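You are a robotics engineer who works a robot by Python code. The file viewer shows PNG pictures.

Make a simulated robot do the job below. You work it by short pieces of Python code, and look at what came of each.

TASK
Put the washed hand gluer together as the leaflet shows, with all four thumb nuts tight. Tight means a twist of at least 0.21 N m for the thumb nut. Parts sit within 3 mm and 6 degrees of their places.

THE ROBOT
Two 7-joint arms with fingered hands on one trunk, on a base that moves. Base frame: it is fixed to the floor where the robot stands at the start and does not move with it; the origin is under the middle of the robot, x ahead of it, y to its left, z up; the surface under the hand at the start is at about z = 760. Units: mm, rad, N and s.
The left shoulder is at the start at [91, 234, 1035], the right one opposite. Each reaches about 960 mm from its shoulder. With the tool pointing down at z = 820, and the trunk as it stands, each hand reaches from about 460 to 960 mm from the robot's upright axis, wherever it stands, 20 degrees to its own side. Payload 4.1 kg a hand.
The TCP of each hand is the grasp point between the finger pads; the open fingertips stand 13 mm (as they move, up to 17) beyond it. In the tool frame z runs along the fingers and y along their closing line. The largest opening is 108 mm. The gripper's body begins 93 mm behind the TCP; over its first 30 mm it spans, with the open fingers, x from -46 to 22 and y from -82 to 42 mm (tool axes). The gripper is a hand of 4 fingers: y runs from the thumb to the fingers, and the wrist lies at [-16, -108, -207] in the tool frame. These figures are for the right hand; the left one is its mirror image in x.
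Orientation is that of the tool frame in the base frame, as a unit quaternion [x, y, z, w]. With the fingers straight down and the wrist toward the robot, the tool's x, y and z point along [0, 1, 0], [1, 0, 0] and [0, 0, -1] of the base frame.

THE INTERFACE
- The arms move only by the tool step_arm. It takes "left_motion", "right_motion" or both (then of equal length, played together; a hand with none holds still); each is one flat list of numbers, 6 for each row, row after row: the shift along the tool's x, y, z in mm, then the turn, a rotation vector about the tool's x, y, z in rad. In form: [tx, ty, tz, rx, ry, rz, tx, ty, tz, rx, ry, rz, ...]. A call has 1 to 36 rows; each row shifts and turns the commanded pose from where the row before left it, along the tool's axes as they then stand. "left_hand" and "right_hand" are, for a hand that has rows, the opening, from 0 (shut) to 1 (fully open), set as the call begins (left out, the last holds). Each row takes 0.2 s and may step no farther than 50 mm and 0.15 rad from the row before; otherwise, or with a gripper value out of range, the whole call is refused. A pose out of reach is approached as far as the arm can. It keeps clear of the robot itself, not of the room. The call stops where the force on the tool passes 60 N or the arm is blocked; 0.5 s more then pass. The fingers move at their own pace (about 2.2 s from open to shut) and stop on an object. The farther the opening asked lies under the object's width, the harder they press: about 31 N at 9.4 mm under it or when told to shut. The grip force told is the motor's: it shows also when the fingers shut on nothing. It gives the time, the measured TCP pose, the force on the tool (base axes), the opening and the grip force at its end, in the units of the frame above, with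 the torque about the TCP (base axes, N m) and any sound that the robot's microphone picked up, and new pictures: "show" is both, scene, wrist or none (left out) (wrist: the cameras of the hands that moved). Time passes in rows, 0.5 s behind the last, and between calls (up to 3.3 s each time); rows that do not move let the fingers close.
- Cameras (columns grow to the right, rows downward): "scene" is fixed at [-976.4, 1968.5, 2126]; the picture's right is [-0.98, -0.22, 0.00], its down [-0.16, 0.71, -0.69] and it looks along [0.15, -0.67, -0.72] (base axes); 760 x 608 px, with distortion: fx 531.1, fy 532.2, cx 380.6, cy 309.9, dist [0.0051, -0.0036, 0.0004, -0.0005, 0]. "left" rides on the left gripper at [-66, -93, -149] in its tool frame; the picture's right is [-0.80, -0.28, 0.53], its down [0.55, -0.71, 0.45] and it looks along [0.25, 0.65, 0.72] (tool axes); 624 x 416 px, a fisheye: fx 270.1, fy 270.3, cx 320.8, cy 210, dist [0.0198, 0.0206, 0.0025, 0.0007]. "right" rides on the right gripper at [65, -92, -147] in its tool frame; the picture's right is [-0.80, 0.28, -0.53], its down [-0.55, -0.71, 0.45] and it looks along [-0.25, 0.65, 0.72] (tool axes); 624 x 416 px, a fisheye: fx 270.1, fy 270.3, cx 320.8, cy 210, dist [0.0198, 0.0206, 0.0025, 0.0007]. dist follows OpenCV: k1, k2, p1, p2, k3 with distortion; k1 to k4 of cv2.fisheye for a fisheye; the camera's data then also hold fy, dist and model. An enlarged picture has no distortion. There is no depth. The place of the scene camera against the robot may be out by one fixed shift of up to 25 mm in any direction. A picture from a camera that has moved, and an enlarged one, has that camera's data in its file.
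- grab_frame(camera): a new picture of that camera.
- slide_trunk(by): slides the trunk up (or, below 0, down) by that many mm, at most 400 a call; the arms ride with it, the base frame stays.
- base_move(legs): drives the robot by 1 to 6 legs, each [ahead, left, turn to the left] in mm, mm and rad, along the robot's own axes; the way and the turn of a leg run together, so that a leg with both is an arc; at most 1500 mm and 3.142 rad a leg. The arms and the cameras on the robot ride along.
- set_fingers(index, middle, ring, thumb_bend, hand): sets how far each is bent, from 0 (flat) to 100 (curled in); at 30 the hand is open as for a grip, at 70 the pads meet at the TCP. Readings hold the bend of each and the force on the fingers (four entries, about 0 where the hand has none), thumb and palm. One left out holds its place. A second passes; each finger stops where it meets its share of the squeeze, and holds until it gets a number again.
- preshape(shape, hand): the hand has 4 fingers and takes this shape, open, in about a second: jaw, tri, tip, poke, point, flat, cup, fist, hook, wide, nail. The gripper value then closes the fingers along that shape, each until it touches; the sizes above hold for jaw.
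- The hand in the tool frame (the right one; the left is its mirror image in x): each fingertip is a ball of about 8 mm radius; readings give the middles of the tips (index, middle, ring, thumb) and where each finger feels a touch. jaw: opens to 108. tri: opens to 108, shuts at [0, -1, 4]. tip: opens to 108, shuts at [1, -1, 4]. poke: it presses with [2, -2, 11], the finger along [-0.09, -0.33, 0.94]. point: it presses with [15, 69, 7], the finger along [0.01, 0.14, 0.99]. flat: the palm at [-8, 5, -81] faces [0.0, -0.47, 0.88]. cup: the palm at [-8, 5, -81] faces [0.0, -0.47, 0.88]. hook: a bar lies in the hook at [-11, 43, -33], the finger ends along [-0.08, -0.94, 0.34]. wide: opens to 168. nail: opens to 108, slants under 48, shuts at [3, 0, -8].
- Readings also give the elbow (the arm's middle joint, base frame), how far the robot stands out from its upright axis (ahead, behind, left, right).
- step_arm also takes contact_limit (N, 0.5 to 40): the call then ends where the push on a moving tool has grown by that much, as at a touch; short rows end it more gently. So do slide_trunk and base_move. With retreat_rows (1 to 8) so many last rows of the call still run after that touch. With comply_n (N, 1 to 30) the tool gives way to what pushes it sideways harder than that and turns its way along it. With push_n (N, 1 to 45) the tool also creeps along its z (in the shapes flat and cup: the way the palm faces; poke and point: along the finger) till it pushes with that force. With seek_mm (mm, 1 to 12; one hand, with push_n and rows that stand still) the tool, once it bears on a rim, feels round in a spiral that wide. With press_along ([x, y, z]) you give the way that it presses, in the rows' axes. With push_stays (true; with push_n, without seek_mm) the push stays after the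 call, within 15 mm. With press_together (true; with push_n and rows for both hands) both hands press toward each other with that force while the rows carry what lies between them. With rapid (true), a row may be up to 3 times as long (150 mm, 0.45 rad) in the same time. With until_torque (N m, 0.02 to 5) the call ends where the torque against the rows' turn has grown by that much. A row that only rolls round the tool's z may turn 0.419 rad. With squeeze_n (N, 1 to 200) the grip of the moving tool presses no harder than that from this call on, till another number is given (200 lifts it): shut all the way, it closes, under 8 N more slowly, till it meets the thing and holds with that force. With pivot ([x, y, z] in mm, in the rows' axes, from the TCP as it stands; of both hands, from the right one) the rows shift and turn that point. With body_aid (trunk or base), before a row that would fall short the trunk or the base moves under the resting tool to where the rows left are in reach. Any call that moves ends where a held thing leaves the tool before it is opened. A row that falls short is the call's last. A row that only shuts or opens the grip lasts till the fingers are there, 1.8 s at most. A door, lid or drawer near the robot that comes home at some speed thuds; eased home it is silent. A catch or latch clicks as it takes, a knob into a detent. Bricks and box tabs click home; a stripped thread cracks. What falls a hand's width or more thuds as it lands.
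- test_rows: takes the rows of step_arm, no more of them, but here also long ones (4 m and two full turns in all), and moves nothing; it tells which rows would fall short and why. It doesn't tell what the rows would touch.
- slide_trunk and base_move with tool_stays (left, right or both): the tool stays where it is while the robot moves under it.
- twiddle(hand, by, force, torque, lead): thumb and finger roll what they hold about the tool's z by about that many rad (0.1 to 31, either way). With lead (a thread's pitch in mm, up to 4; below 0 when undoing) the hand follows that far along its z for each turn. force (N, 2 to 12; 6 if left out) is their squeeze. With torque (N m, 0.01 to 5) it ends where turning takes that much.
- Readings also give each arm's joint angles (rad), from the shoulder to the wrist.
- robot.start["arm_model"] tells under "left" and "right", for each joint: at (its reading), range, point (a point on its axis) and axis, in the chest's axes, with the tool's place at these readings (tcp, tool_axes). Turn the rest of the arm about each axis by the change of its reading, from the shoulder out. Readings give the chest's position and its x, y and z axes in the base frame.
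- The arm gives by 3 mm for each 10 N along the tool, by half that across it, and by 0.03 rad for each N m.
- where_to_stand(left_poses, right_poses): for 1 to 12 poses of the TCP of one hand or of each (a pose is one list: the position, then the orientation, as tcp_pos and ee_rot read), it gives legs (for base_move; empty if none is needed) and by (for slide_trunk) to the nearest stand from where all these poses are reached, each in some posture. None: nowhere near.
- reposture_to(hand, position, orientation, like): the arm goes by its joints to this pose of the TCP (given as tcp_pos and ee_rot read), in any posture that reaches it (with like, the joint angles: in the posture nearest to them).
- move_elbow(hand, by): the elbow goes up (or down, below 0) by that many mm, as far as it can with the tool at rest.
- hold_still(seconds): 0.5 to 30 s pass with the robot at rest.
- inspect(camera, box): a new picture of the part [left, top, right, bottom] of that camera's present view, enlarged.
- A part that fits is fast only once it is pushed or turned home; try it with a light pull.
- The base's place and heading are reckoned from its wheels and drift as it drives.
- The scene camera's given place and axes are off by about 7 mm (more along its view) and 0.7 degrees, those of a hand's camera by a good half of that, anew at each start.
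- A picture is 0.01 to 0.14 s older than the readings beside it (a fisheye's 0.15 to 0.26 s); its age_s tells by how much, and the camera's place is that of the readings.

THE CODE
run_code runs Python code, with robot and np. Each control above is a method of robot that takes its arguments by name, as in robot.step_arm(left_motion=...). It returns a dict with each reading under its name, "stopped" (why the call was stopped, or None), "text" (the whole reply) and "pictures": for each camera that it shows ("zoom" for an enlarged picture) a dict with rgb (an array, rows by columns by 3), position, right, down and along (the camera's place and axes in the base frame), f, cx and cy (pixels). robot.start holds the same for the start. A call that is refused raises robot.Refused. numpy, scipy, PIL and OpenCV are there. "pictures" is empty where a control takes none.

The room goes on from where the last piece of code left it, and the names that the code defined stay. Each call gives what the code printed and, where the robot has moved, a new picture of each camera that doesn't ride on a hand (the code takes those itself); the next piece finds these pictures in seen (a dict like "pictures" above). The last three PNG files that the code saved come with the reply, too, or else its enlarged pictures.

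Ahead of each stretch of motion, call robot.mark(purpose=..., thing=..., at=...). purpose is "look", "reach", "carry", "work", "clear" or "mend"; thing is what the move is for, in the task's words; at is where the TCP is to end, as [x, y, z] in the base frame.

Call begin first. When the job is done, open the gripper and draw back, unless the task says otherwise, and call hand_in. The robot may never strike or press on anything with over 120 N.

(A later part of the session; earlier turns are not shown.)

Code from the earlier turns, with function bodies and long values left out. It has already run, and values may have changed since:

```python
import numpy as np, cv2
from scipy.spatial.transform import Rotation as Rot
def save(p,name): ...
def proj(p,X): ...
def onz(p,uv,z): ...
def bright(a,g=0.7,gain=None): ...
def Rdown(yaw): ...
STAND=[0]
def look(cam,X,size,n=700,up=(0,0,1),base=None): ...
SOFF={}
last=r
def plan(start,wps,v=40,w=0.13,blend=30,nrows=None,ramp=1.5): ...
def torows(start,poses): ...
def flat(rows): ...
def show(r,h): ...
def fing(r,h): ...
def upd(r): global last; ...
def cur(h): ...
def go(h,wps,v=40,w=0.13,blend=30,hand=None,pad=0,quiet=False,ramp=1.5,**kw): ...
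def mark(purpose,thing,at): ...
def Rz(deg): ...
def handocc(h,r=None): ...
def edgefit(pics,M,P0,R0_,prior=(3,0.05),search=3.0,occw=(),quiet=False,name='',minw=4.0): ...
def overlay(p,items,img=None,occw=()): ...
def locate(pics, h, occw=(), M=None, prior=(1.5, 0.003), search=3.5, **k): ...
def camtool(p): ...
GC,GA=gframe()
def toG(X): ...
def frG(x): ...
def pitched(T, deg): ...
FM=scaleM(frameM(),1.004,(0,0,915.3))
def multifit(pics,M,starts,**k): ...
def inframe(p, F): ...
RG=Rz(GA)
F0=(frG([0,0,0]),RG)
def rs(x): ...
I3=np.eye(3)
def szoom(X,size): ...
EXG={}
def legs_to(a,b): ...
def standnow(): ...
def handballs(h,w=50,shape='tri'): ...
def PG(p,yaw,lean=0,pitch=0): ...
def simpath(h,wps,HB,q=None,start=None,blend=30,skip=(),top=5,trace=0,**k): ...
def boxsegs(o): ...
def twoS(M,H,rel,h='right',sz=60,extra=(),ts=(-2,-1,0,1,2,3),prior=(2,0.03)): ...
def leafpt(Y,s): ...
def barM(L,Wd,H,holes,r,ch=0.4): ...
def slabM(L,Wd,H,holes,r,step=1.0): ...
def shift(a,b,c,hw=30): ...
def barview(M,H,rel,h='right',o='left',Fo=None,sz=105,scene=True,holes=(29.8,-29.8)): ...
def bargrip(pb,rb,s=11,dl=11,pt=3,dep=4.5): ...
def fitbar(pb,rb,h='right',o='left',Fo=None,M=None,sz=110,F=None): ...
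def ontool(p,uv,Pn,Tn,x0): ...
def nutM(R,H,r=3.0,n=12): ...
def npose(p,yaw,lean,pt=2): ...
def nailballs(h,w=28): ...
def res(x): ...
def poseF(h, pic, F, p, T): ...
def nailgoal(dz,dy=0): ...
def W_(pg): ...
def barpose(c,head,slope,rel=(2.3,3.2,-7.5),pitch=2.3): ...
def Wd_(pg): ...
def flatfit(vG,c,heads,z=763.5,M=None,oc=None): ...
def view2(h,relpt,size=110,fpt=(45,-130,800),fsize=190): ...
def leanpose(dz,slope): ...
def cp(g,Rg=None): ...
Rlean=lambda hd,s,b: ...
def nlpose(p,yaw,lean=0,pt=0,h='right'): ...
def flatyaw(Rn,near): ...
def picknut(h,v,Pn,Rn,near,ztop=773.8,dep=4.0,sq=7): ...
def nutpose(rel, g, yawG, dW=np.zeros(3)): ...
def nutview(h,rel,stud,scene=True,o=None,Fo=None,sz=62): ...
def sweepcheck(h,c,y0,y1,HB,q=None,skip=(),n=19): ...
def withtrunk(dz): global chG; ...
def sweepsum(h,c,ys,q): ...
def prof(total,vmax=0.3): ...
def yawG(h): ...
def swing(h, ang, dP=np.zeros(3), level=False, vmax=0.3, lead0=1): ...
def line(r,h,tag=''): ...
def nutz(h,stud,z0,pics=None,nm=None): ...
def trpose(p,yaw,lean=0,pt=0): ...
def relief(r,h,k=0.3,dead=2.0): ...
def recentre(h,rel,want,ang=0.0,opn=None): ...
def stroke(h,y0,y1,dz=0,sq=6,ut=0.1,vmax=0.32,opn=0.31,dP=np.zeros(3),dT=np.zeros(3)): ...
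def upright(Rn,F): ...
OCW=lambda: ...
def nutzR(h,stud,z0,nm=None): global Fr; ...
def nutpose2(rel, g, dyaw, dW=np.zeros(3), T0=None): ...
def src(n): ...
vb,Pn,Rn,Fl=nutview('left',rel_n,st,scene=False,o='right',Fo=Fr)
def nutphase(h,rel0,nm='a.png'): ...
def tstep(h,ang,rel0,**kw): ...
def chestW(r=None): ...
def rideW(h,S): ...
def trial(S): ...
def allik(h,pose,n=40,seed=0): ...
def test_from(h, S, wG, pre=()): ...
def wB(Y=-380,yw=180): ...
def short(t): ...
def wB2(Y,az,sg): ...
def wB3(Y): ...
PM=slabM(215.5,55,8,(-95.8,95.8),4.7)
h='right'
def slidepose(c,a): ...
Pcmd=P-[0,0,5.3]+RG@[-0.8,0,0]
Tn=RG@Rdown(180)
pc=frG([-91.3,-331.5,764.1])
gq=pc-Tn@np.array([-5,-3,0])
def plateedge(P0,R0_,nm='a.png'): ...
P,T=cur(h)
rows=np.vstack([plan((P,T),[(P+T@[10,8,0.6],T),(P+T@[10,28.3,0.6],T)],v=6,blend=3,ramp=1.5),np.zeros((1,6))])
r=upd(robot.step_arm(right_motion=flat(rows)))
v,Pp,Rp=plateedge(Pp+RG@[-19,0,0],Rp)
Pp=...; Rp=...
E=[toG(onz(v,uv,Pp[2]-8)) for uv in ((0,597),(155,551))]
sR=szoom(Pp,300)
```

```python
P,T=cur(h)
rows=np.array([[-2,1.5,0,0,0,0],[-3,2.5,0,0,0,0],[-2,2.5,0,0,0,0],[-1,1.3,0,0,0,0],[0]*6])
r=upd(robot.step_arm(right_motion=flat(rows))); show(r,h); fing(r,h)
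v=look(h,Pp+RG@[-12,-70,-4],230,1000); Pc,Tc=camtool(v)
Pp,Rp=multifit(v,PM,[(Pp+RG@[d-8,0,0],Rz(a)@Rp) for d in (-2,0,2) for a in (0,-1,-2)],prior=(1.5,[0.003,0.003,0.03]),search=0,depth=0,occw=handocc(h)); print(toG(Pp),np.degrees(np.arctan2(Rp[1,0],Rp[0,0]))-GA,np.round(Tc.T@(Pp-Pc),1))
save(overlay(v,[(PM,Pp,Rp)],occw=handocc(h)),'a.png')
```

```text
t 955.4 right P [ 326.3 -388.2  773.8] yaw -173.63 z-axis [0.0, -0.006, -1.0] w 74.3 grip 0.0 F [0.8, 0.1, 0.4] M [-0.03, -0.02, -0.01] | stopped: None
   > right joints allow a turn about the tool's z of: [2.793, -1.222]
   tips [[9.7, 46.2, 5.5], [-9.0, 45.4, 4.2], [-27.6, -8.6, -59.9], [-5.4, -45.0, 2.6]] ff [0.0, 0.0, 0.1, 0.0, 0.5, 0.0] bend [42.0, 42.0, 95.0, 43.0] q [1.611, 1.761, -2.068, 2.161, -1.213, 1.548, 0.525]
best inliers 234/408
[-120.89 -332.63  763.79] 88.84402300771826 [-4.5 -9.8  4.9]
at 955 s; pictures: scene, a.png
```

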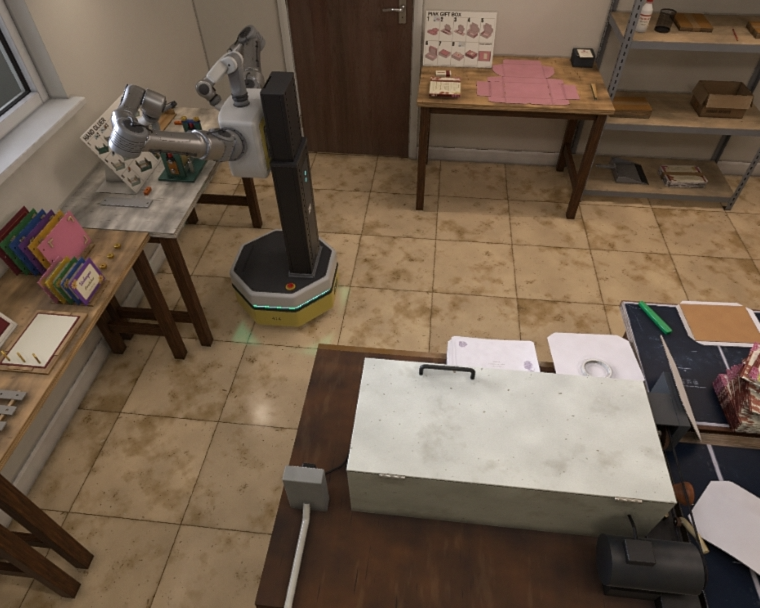

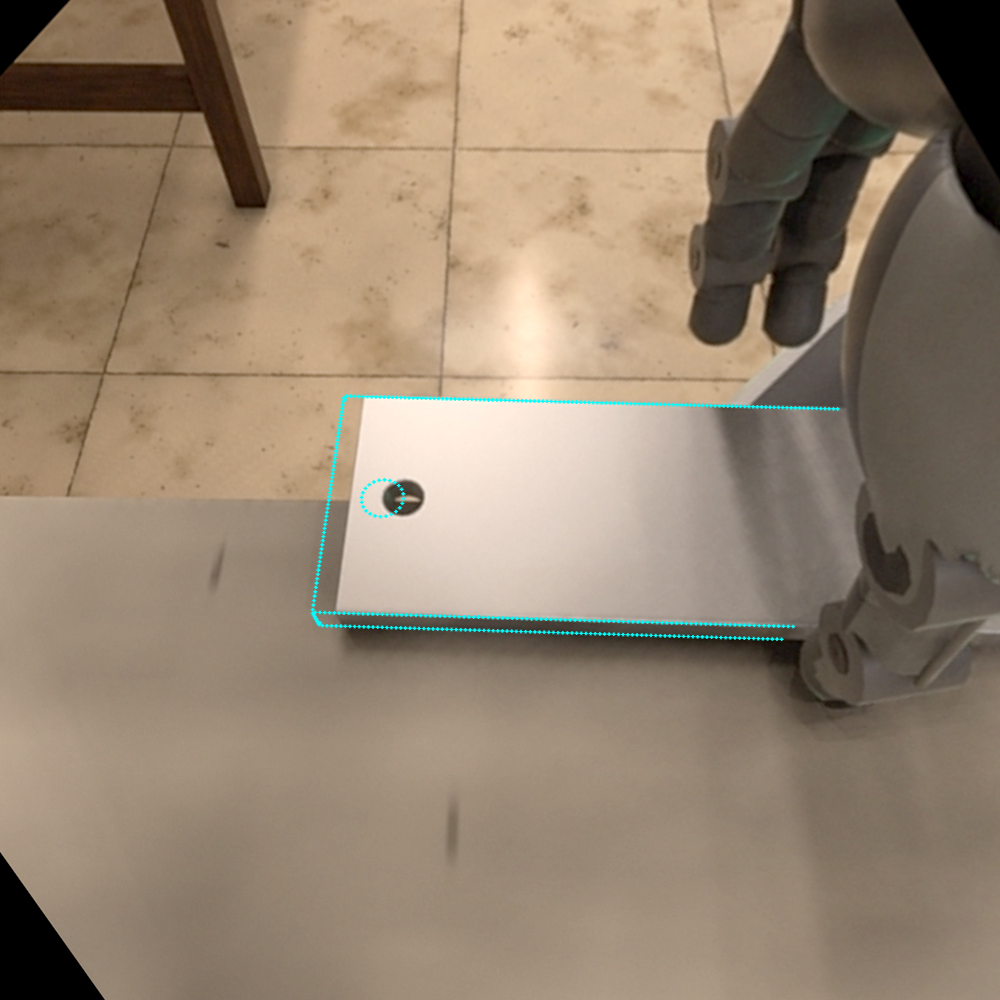

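```python
Pp,Rp=multifit(v,PM,[(Pp+RG@[0,d,0],Rp) for d in (4,5,6)],prior=(1.5,[0.003,0.003,0.03]),search=0,depth=0,occw=handocc(h)); print(toG(Pp),np.degrees(np.arctan2(Rp[1,0],Rp[0,0]))-GA,np.round(Tc.T@(Pp-Pc),1))
E=np.array([toG(onz(v,uv,Pp[2]-8)) for uv in ((0,496),(345,501))]); print(np.round(E,1))
cg=toG(Pp); xe=E[1,0]+(cg[1]-E[1,1])*(E[1,0]-E[0,0])/(E[1,1]-E[0,1]); print('middle inside the edge by %.1f (edge along Y) / %.1f (extrapolated)'%(cg[0]-E[1,0],cg[0]-xe))
PRG=(cg.copy(),np.degrees(np.arctan2(Rp[1,0],Rp[0,0]))-GA)
print(standnow(), SOFF, STAND); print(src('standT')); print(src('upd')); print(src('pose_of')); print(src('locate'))
```

```text
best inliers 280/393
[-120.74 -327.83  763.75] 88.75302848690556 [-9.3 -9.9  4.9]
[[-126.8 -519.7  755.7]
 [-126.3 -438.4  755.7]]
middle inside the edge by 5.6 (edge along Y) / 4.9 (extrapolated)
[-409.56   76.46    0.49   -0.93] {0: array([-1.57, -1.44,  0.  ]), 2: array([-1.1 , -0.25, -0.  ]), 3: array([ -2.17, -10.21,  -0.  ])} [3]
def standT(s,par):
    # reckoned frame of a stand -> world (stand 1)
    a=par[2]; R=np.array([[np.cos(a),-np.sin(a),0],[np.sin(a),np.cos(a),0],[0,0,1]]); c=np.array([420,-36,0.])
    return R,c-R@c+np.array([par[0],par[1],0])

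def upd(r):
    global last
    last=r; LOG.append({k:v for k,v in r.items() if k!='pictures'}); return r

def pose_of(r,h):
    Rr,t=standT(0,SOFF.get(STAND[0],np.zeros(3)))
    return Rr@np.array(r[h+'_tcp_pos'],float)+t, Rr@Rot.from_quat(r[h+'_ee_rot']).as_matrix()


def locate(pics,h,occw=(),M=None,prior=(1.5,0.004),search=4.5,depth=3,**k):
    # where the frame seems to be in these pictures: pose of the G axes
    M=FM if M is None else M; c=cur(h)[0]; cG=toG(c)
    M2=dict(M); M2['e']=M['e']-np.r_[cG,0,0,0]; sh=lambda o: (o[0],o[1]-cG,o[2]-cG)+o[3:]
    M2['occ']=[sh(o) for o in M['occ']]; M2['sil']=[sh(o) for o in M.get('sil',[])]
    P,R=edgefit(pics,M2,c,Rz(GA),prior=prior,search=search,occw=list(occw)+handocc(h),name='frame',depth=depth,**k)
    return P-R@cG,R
at 955 s; pictures: none, as the robot has not moved
```

```python
P,T=cur(h); g=(P+T@[0,-4,0]+[0,0,55],T)
mark('clear','grey plate (front)',g[0])
r=go(h,[(P+T@[0,-4,0]+[0,0,3],T),g],v=16,blend=2,ramp=1.5,pad=1,quiet=True); line(r,h,'up')
v=look(h,Pp+RG@[0,-50,-4],260,1000); P_,R_=multifit(v,PM,[(Pp,Rp)],prior=(1.5,[0.03,0.03,0.03]),search=2,depth=1,occw=handocc(h)); print(toG(P_),Rot.from_matrix(R_@Rp.T).as_rotvec(degrees=True))
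save(overlay(v,[(PM,P_,R_)],occw=handocc(h)),'a.png')
S4=np.array([-740,140,0,0.]); lg=legs_to(standnow(),S4); print(lg)
```

```text
up t 956.7 [ 330.9 -386.7  828.5] yawG 180.2 tilt [ 0.  -0.3] w 74.3 g 0.0 F [1.3, 0.2, 0.1] Mz -0.02 q6 1.71 
best inliers 359/436
[-120.92 -329.28  766.53] [ 0.82  2.33 -0.28]
[-329.97   64.92   -0.01]
at 957 s; pictures: scene, a.png
```

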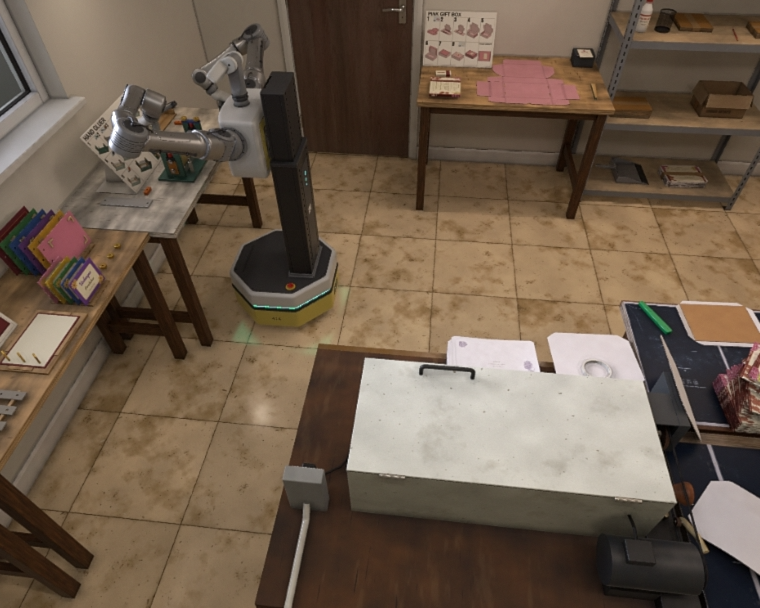

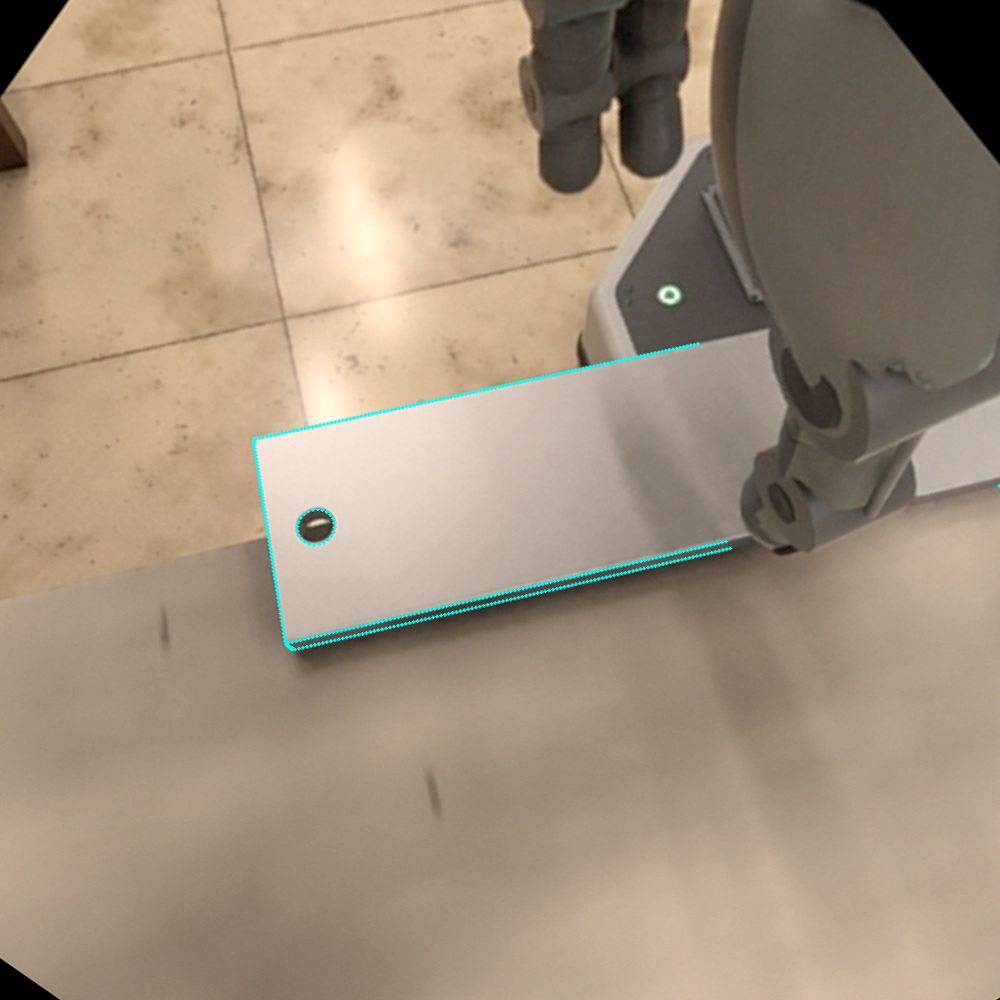

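```python
mark('reach','grey plate (front)',frG([-456,-272,824]))
r=upd(robot.base_move(legs=[[float(x) for x in lg]])); print(r['stopped']); STAND[0]=4; SOFF[4]=SOFF[3].copy(); print(standnow()); line(r,'left'); line(r,'right')
a=look('left',frG([0,0,830]),420,1000); save(a['rgb'],'a.png')
Fl=locate([a],'left',occw=OCW(),prior=(8,0.01),search=12,depth=8); save(overlay(inframe(a,Fl),[(FM,np.zeros(3),I3)]),'a.png'); print(Fl[0]-F0[0],Rot.from_matrix(Fl[1]@F0[1].T).as_rotvec(degrees=True))
```

```text
None
[-746.07  140.04    0.34   -2.43]
 t 959.5 [ 58.  201.3 988.2] yawG 334.6 tilt [0.3 0. ] w 42.8 g 0.0 F [-0.3, -0.1, -0.1] Mz 0.01 q6 1.12 
 t 959.5 [ -11.3 -362.3  829.4] yawG 180.1 tilt [ 0.  -0.3] w 74.3 g 0.0 F [-0.1, 0.4, -0.2] Mz -0.03 q6 1.71 
Traceback (most recent call last):
  File "code419", line 4, in <module>
    Fl=locate([a],'left',occw=OCW(),prior=(8,0.01),search=12,depth=8); save(overlay(inframe(a,Fl),[(FM,np.zeros(3),I3)]),'a.png'); print(Fl[0]-F0[0],Rot.from_matrix(Fl[1]@F0[1].T).as_rotvec(degrees=True))
cv2.error: OpenCV(4.12.0) /io/opencv/modules/imgproc/src/imgwarp.cpp:1713: error: (-215:Assertion failed) dst.cols < SHRT_MAX && dst.rows < SHRT_MAX && src.cols < SHRT_MAX && src.rows < SHRT_MAX in function 'remap'
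at 960 s; pictures: scene, a.png
```

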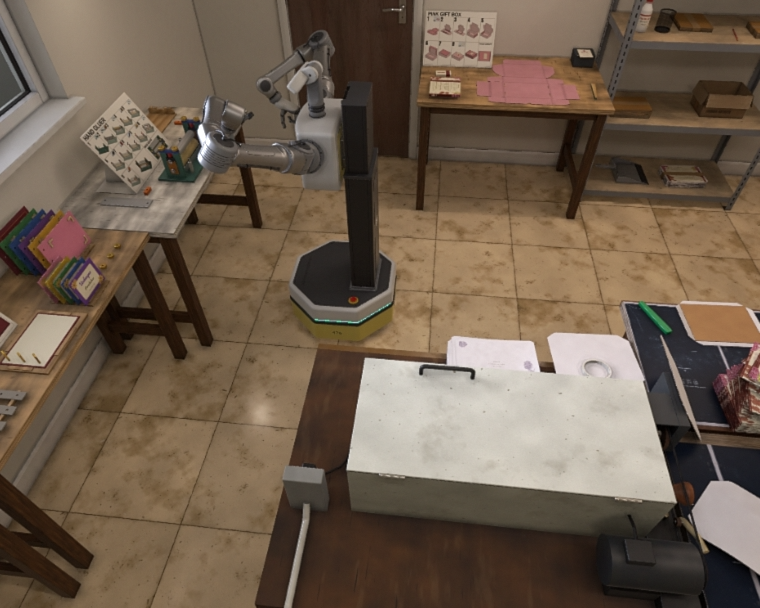

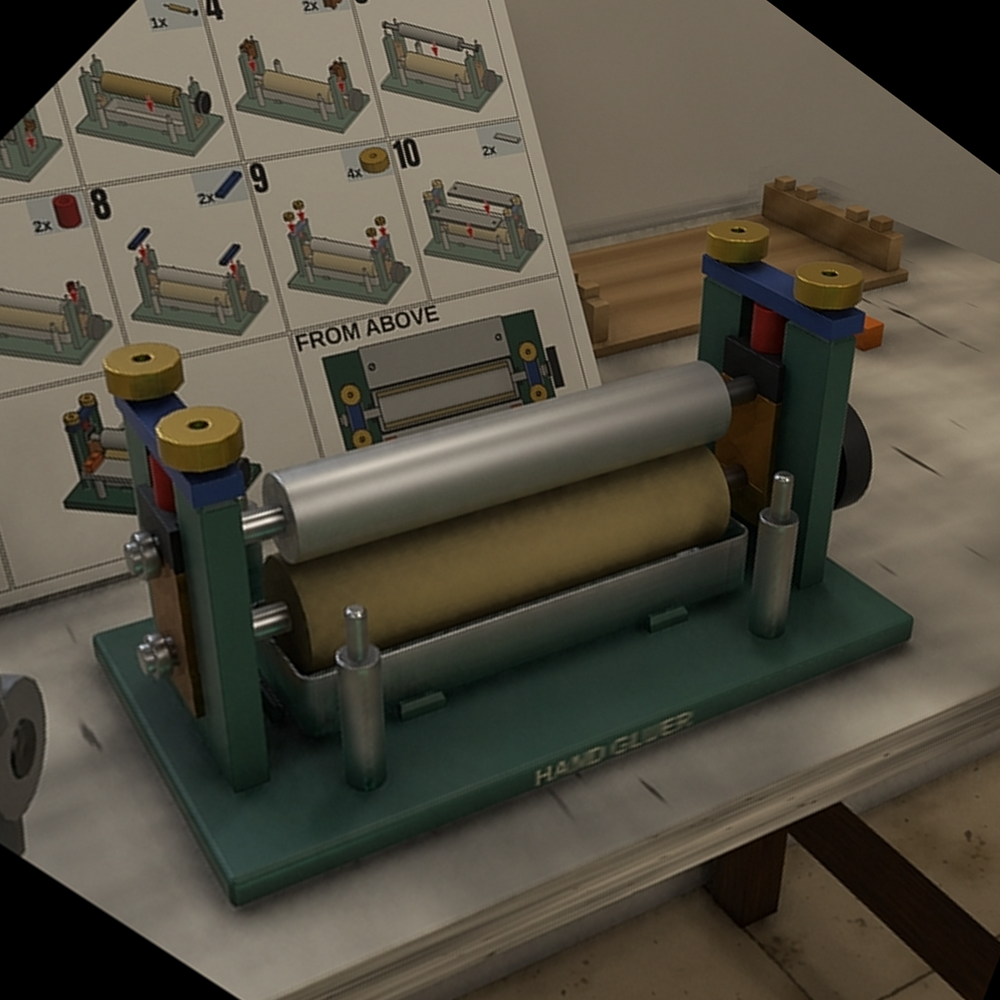

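```python
pts=np.array([[29.8,134.8,917.9],[-29.8,134.8,917.9],[29.8,-134.8,917.9],[-29.8,-134.8,917.9],[-58.8,95.8,849],[-58.8,-95.8,849]]); uv=np.array([(142,357),(200,425),(739,229),(830,272),(355,609),(784,476)],float)
from scipy.optimize import least_squares
def fres(x): return (proj(a,np.array([frG(Rz(x[3])@p+x[:3]) for p in pts]))-uv).ravel()
so=least_squares(fres,np.zeros(4)); print(np.round(so.x,2),np.round(so.fun,1))
Fl=edgefit([a],FM,frG(so.x[:3]),RG@Rz(so.x[3]),prior=(3,0.004),search=2,depth=2,occw=handocc('left'),name='frame')
print(RG.T@(Fl[0]+Fl[1]@[0,0,830]-frG([0,0,830])),Rot.from_matrix(Fl[1]@F0[1].T).as_rotvec(degrees=True))
save(overlay(inframe(a,Fl),[(FM,np.zeros(3),I3)]),'a.png')
```

```text
[-8.49  0.98 -0.02  0.09] [ 0.1  1.4 -1.4 -0.1  0.1  0.9  0.2  1.1  0.6 -0.8  0.7 -2.5]
frame shift [ 0.43 -0.64  0.51] sd [0.81 0.44 0.1 ] turn deg [-0.07 -0.02 -0.01] sd [0.03 0.05 0.03] inl 358/1568
[-8.33  1.32  0.49] [-0.07 -0.02  0.08]
at 960 s; pictures: a.png
```

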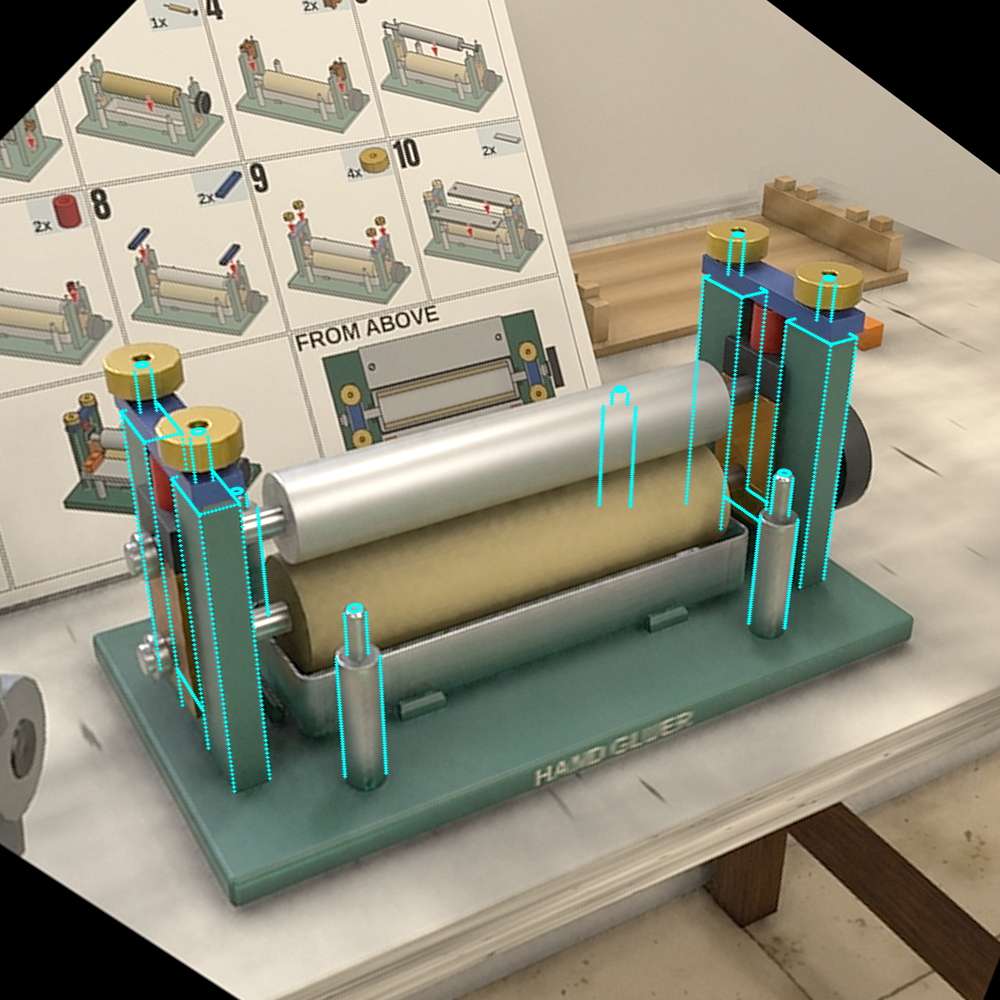

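```python
SOFF[4]=SOFF[4]+np.r_[(RG@[6.5,-2.6,0])[:2],0]; print(standnow())
cg=np.array([-120.8,-328.3,764.3]); ay=-1.25
EXG['plateR']=(cg-[0,0,4],Rz(90+ay),np.array([107.7,27.5,4]))
w1=[PG([-190,cg[1]+1,764],180+ay,0,-90)]
w2=[PG([-142,cg[1],761.5],180+ay,0,-90),PG([-142,cg[1],880],180,0,-93),PG([-130,-160,880],180,0,-95),PG([-100,0,880],180,0,-95),PG([-80,0,833],180,0,-95),PG([-130,0,833],180,0,-95)]
rows=plan(cur(h),w1,v=30,w=0.13); print(len(rows)); t=robot.test_rows(right_motion=flat(rows)); print(t['text'][:400])
print(short(robot.test_rows(right_motion=flat(torows(cur(h),w1+w2)))['text']))
q=simpath(h,w1,handballs(h,40,'tri'),top=3,trace=12)
```

```text
[-739.57  137.44    0.34   -2.43]
14
every row is in reach
right fingertips at the last pose, as now bent (base frame): [[267.0, -381.0, 722.0], [265.0, -362.0, 723.0], [199.0, -350.0, 776.0], [263.0, -366.0, 813.0]]
every row is in reach
   [-457 -280  825] [ 1.69  1.81 -1.98  2.16 -1.13  1.71  0.53] [(261.2, 'plateR', 'arm2'), (277.8, 'table', 'arm2')]
   [-236 -319  774] [ 1.59  1.87 -2.02  2.22 -2.26  0.6   1.09] [(75.6, 'plateR', 32), (95.1, 'table', 32)]
clear [(42.4, 'plateR', 0, [-199, -326, 766]), (57.0, 'table', 10, [-199, -326, 766]), (185.3, 'base', 10, [-199, -326, 766])] margin 0.00 err 20.4 [ 1.38  1.74 -1.91  2.26 -2.86  0.65  1.76]
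at 960 s; pictures: scene
```

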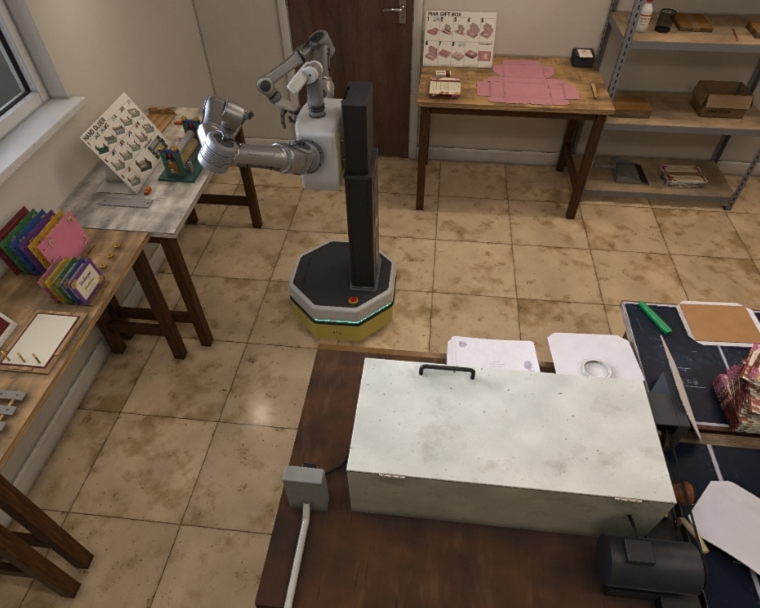

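```python
w1=[PG([-202,cg[1]+1,764],180+ay,0,-90)]
mark('reach','grey plate (front)',w1[0][0])
r=go(h,w1,v=28,w=0.12,hand=0.32,pad=1,ramp=2); fing(r,h); print(r['right_elbow'])
v=look(h,frG(cg+[0,-40,-4]),240,1000); Pc,Tc=camtool(v)
Pp,Rp=multifit(v,PM,[(frG(cg),RG@Rz(90+ay))],prior=(3,[0.004,0.004,0.02]),search=6,depth=3,occw=handocc(h)); print(toG(Pp),np.degrees(np.arctan2(Rp[1,0],Rp[0,0]))-GA,np.round(Tc.T@(Pp-Pc),1))
save(overlay(v,[(PM,Pp,Rp)],occw=handocc(h)),'a.png')
```

```text
t 963.7 right P [ 253.7 -382.7  767.6] yaw 155.68 z-axis [0.997, 0.083, -0.004] w 33.6 grip 0.0 F [-0.3, 1.0, -0.7] M [0.0, 0.01, 0.05] | stopped: None
   > right joints allow a turn about the tool's z of: [3.316, -0.349]
   rows 17 err [-0.11  1.39 -0.93] [ 1.8  4.1 -2. ]
   tips [[9.3, 25.0, 4.3], [-8.3, 25.1, 4.2], [-27.6, -8.6, -59.9], [-2.5, -26.3, 2.9]] ff [0.0, 0.0, 0.0, 0.0, 0.0, 0.1] bend [57.0, 57.0, 95.0, 58.0] q [0.628, 1.782, -1.096, 2.267, -2.866, 0.641, 1.592]
[-133.0, -564.5, 1093.7]
best inliers 317/483
[-118.33 -329.5   762.54] 89.34339846716871 [ 1.7 -0.2 84.9]
at 964 s; pictures: scene, a.png
```

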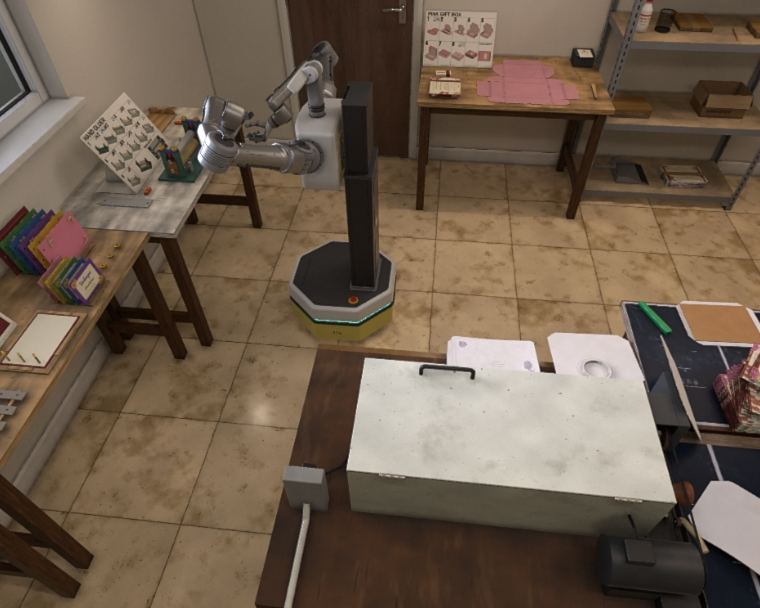

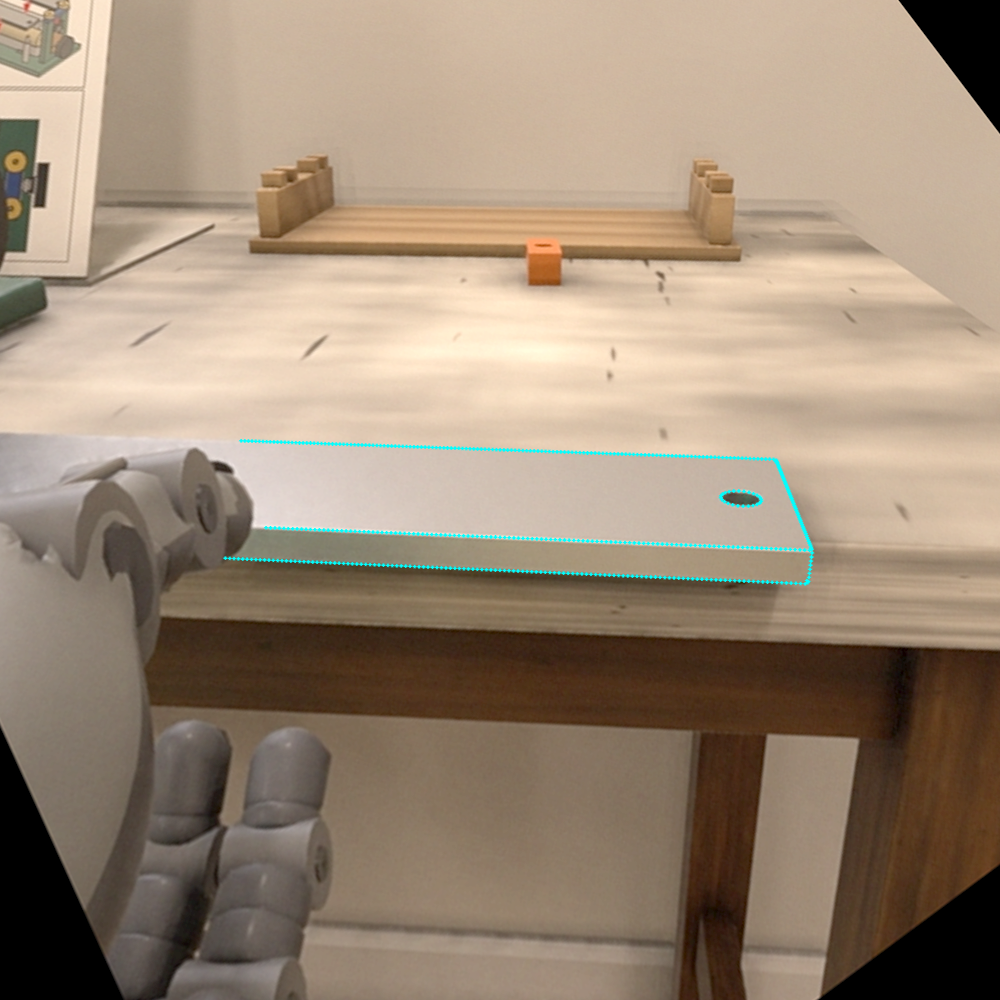

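```python
P,T=cur(h); Tn=RG@pitched(Rdown(180-1.0),-90)
pc=frG([-120,-329.3,763.5]); gA=(pc-Tn@np.array([-0.5,-3,31]),Tn)
rows=np.vstack([plan((P,T),[gA],v=12,w=0.05,ramp=1.5),np.zeros((1,6))])
full=plan((P,T),[gA,PG([-141,-329,761.5],179,0,-90),PG([-141,-329,880],180,0,-93),PG([-130,-160,880],180,0,-94),PG([-100,0,880],180,0,-94),PG([-80,0,833],180,0,-94)],v=25,w=0.1); print(len(full),short(robot.test_rows(right_motion=flat(full))['text']))
r=upd(robot.step_arm(right_motion=flat(rows))); show(r,h); fing(r,h)
v=look(h,frG(cg+[-10,-40,-4]),190,1000); Pc,Tc=camtool(v)
Pp,Rp=multifit(v,PM,[(pc,Rp)],prior=(3,[0.004,0.004,0.02]),search=4,depth=3,occw=handocc(h)); print(toG(Pp),np.degrees(np.arctan2(Rp[1,0],Rp[0,0]))-GA,np.round(Tc.T@(Pp-Pc),1))
save(overlay(v,[(PM,Pp,Rp)],occw=handocc(h)),'a.png')
a=look('left',cur(h)[0],160,900); save(bright(a['rgb']),'b.png')
```

```text
23 every row is in reach
t 965.1 right P [ 303.4 -381.8  764.1] yaw -20.64 z-axis [0.996, 0.094, 0.007] w 33.6 grip 0.1 F [-0.3, -0.1, -0.2] M [0.0, -0.01, 0.02] | stopped: None
   > right joints allow a turn about the tool's z of: [3.316, -0.349]
   tips [[9.3, 25.0, 4.3], [-8.3, 25.1, 4.2], [-27.6, -8.6, -59.9], [-2.5, -26.3, 2.9]] ff [0.0, 0.0, 0.0, 0.0, 0.1, 0.1] bend [57.0, 57.0, 95.0, 58.0] q [0.691, 1.689, -1.098, 2.115, -2.751, 0.597, 1.443]
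best inliers 309/437
[-115.02 -330.02  760.73] 89.5819293900689 [ 0.6 -1.5 38.3]
at 965 s; pictures: scene, a.png, b.png
```

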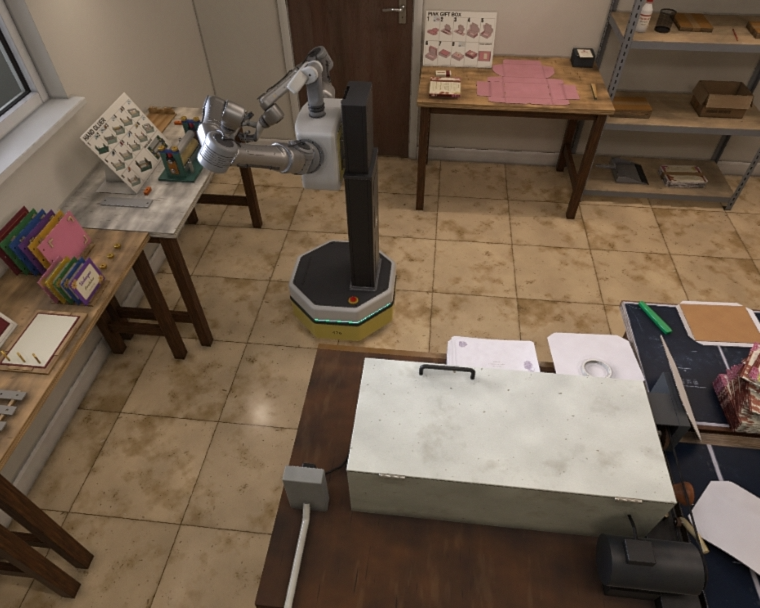

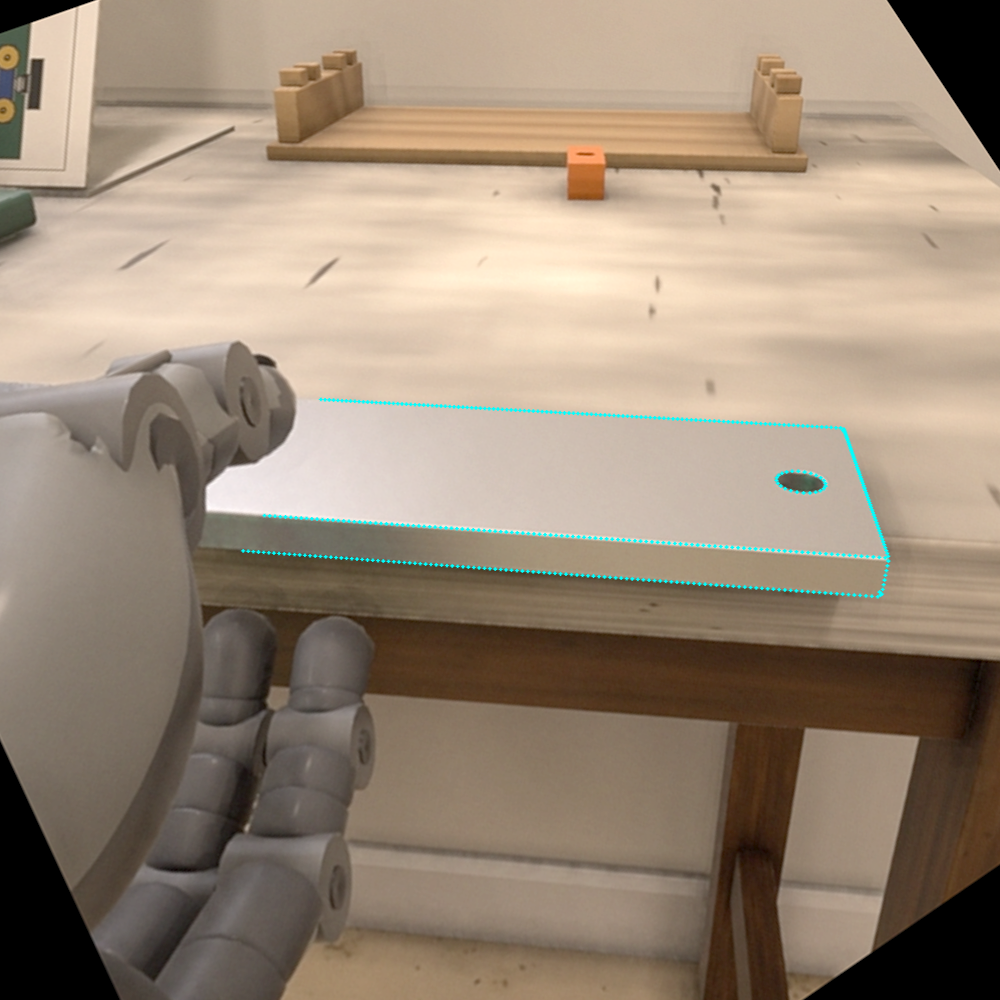

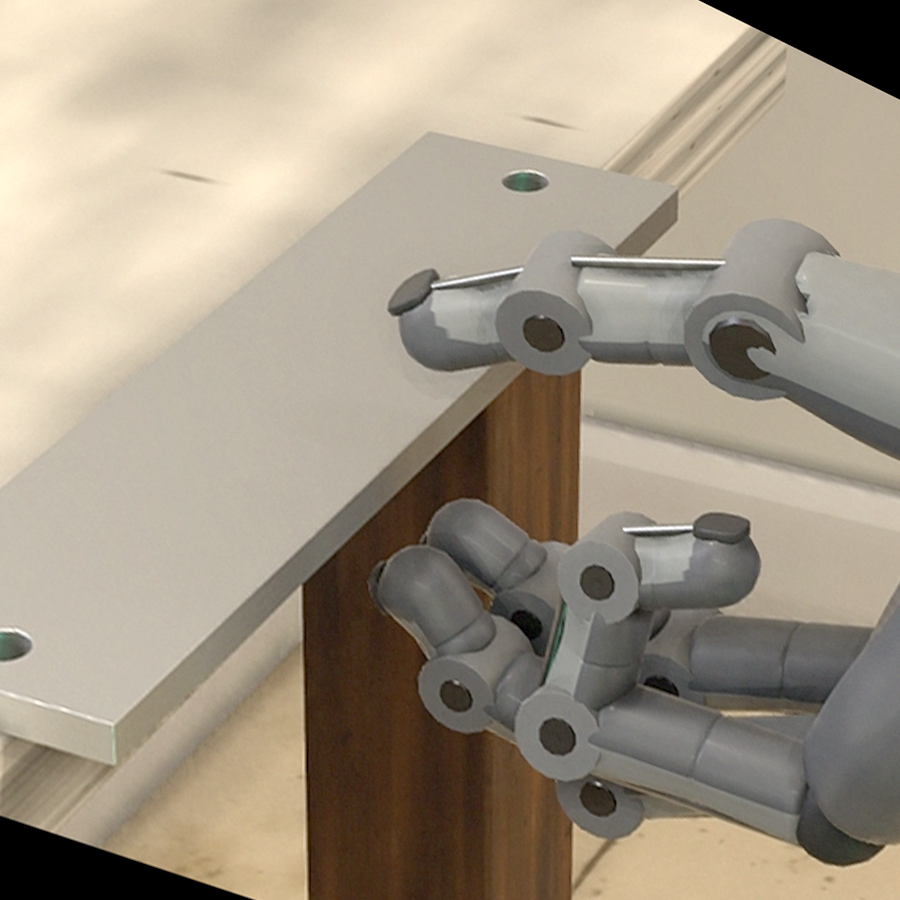

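```python
P2,R2=multifit([v,a],PM,[(pc,Rp)],prior=(3,[0.004,0.004,0.02]),search=3,depth=0,occw=handocc(h)); print('two cams',toG(P2),np.round(Tc.T@(P2-Pc),1))
Pa,Ra=multifit([a],PM,[(pc,Rp)],prior=(1.5,[0.004,0.004,0.02]),search=4,depth=0,occw=handocc(h)); print('left only',toG(Pa),np.round(Tc.T@(Pa-Pc),1))
im=np.asarray(overlay(a,[(PM,P2,R2)],occw=handocc(h))).copy(); P,T=cur(h)
for t in last['right_fingertips']:
    uv=proj(a,P+T@np.array(t))[0]; cv2.circle(im,tuple(np.round(uv).astype(int).tolist()),44,(255,0,255),1)
save(im,'b.png')
```

```text
best inliers 594/1019
two cams [-119.57 -332.08  762.78] [ 2.7 -3.6 33.8]
best inliers 416/581
left only [-120.78 -329.98  764.2 ] [ 0.7 -5.  32.6]
at 965 s; pictures: b.png
```

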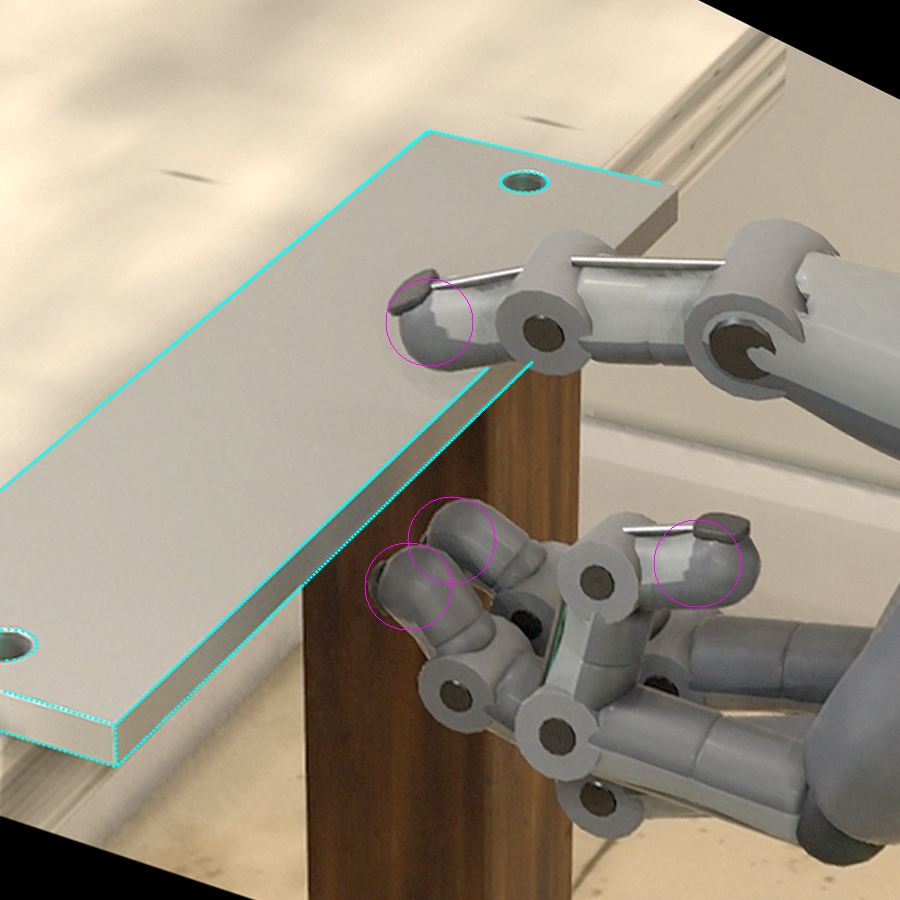

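```python
rows=np.array([[0.5,-0.3,3,0,0,0],[0.5,0,4,0,0,0],[0,0,3.5,0,0,0],[0,0,2.5,0,0,0],[0,0,1.5,0,0,0],[0,0,1,0,0,0],[0]*6])
r=upd(robot.step_arm(right_motion=flat(rows),right_hand=0.21,contact_limit=2)); show(r,h); fing(r,h)
v=look(h,frG(cg+[-10,-40,-4]),190,1000); Pc,Tc=camtool(v)
Pp,Rp=multifit(v,PM,[(pc,Rp)],prior=(3,[0.004,0.004,0.02]),search=4,depth=3,occw=handocc(h)); print(toG(Pp),np.degrees(np.arctan2(Rp[1,0],Rp[0,0]))-GA,np.round(Tc.T@(Pp-Pc),1))
save(overlay(v,[(PM,Pp,Rp)],occw=handocc(h)),'a.png')
a=look('left',cur(h)[0],110,900); save(bright(a['rgb']),'b.png')
```

```text
t 966.8 right P [ 315.5 -381.3  763.9] yaw -31.16 z-axis [0.996, 0.093, 0.006] w 23.7 grip 0.0 F [0.1, -0.2, 0.1] M [0.0, 0.01, -0.03] | stopped: stopped in row 6 (right hand): the force on the tool changed by as much as was asked; the commanded pose now lies on the row's line, as far along as the tool got
   > right joints allow a turn about the tool's z of: [3.316, -0.349]
   > stopped in row 6 (right hand): the force on the tool changed by as much as was asked; the commanded pose now lies on the row's line, as far along as the tool got
   tips [[9.2, 19.1, 3.6], [-8.4, 19.6, 3.7], [-27.6, -8.6, -59.9], [-0.3, -21.1, 3.4]] ff [0.0, 0.1, 0.0, 0.0, 0.1, 0.1] bend [62.0, 62.0, 95.0, 61.0] q [0.71, 1.669, -1.101, 2.073, -2.71, 0.585, 1.4]
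best inliers 307/427
[-117.66 -330.53  761.28] 89.53997640212422 [-0.5 -1.1 23.4]
at 967 s; pictures: scene, a.png, b.png
```

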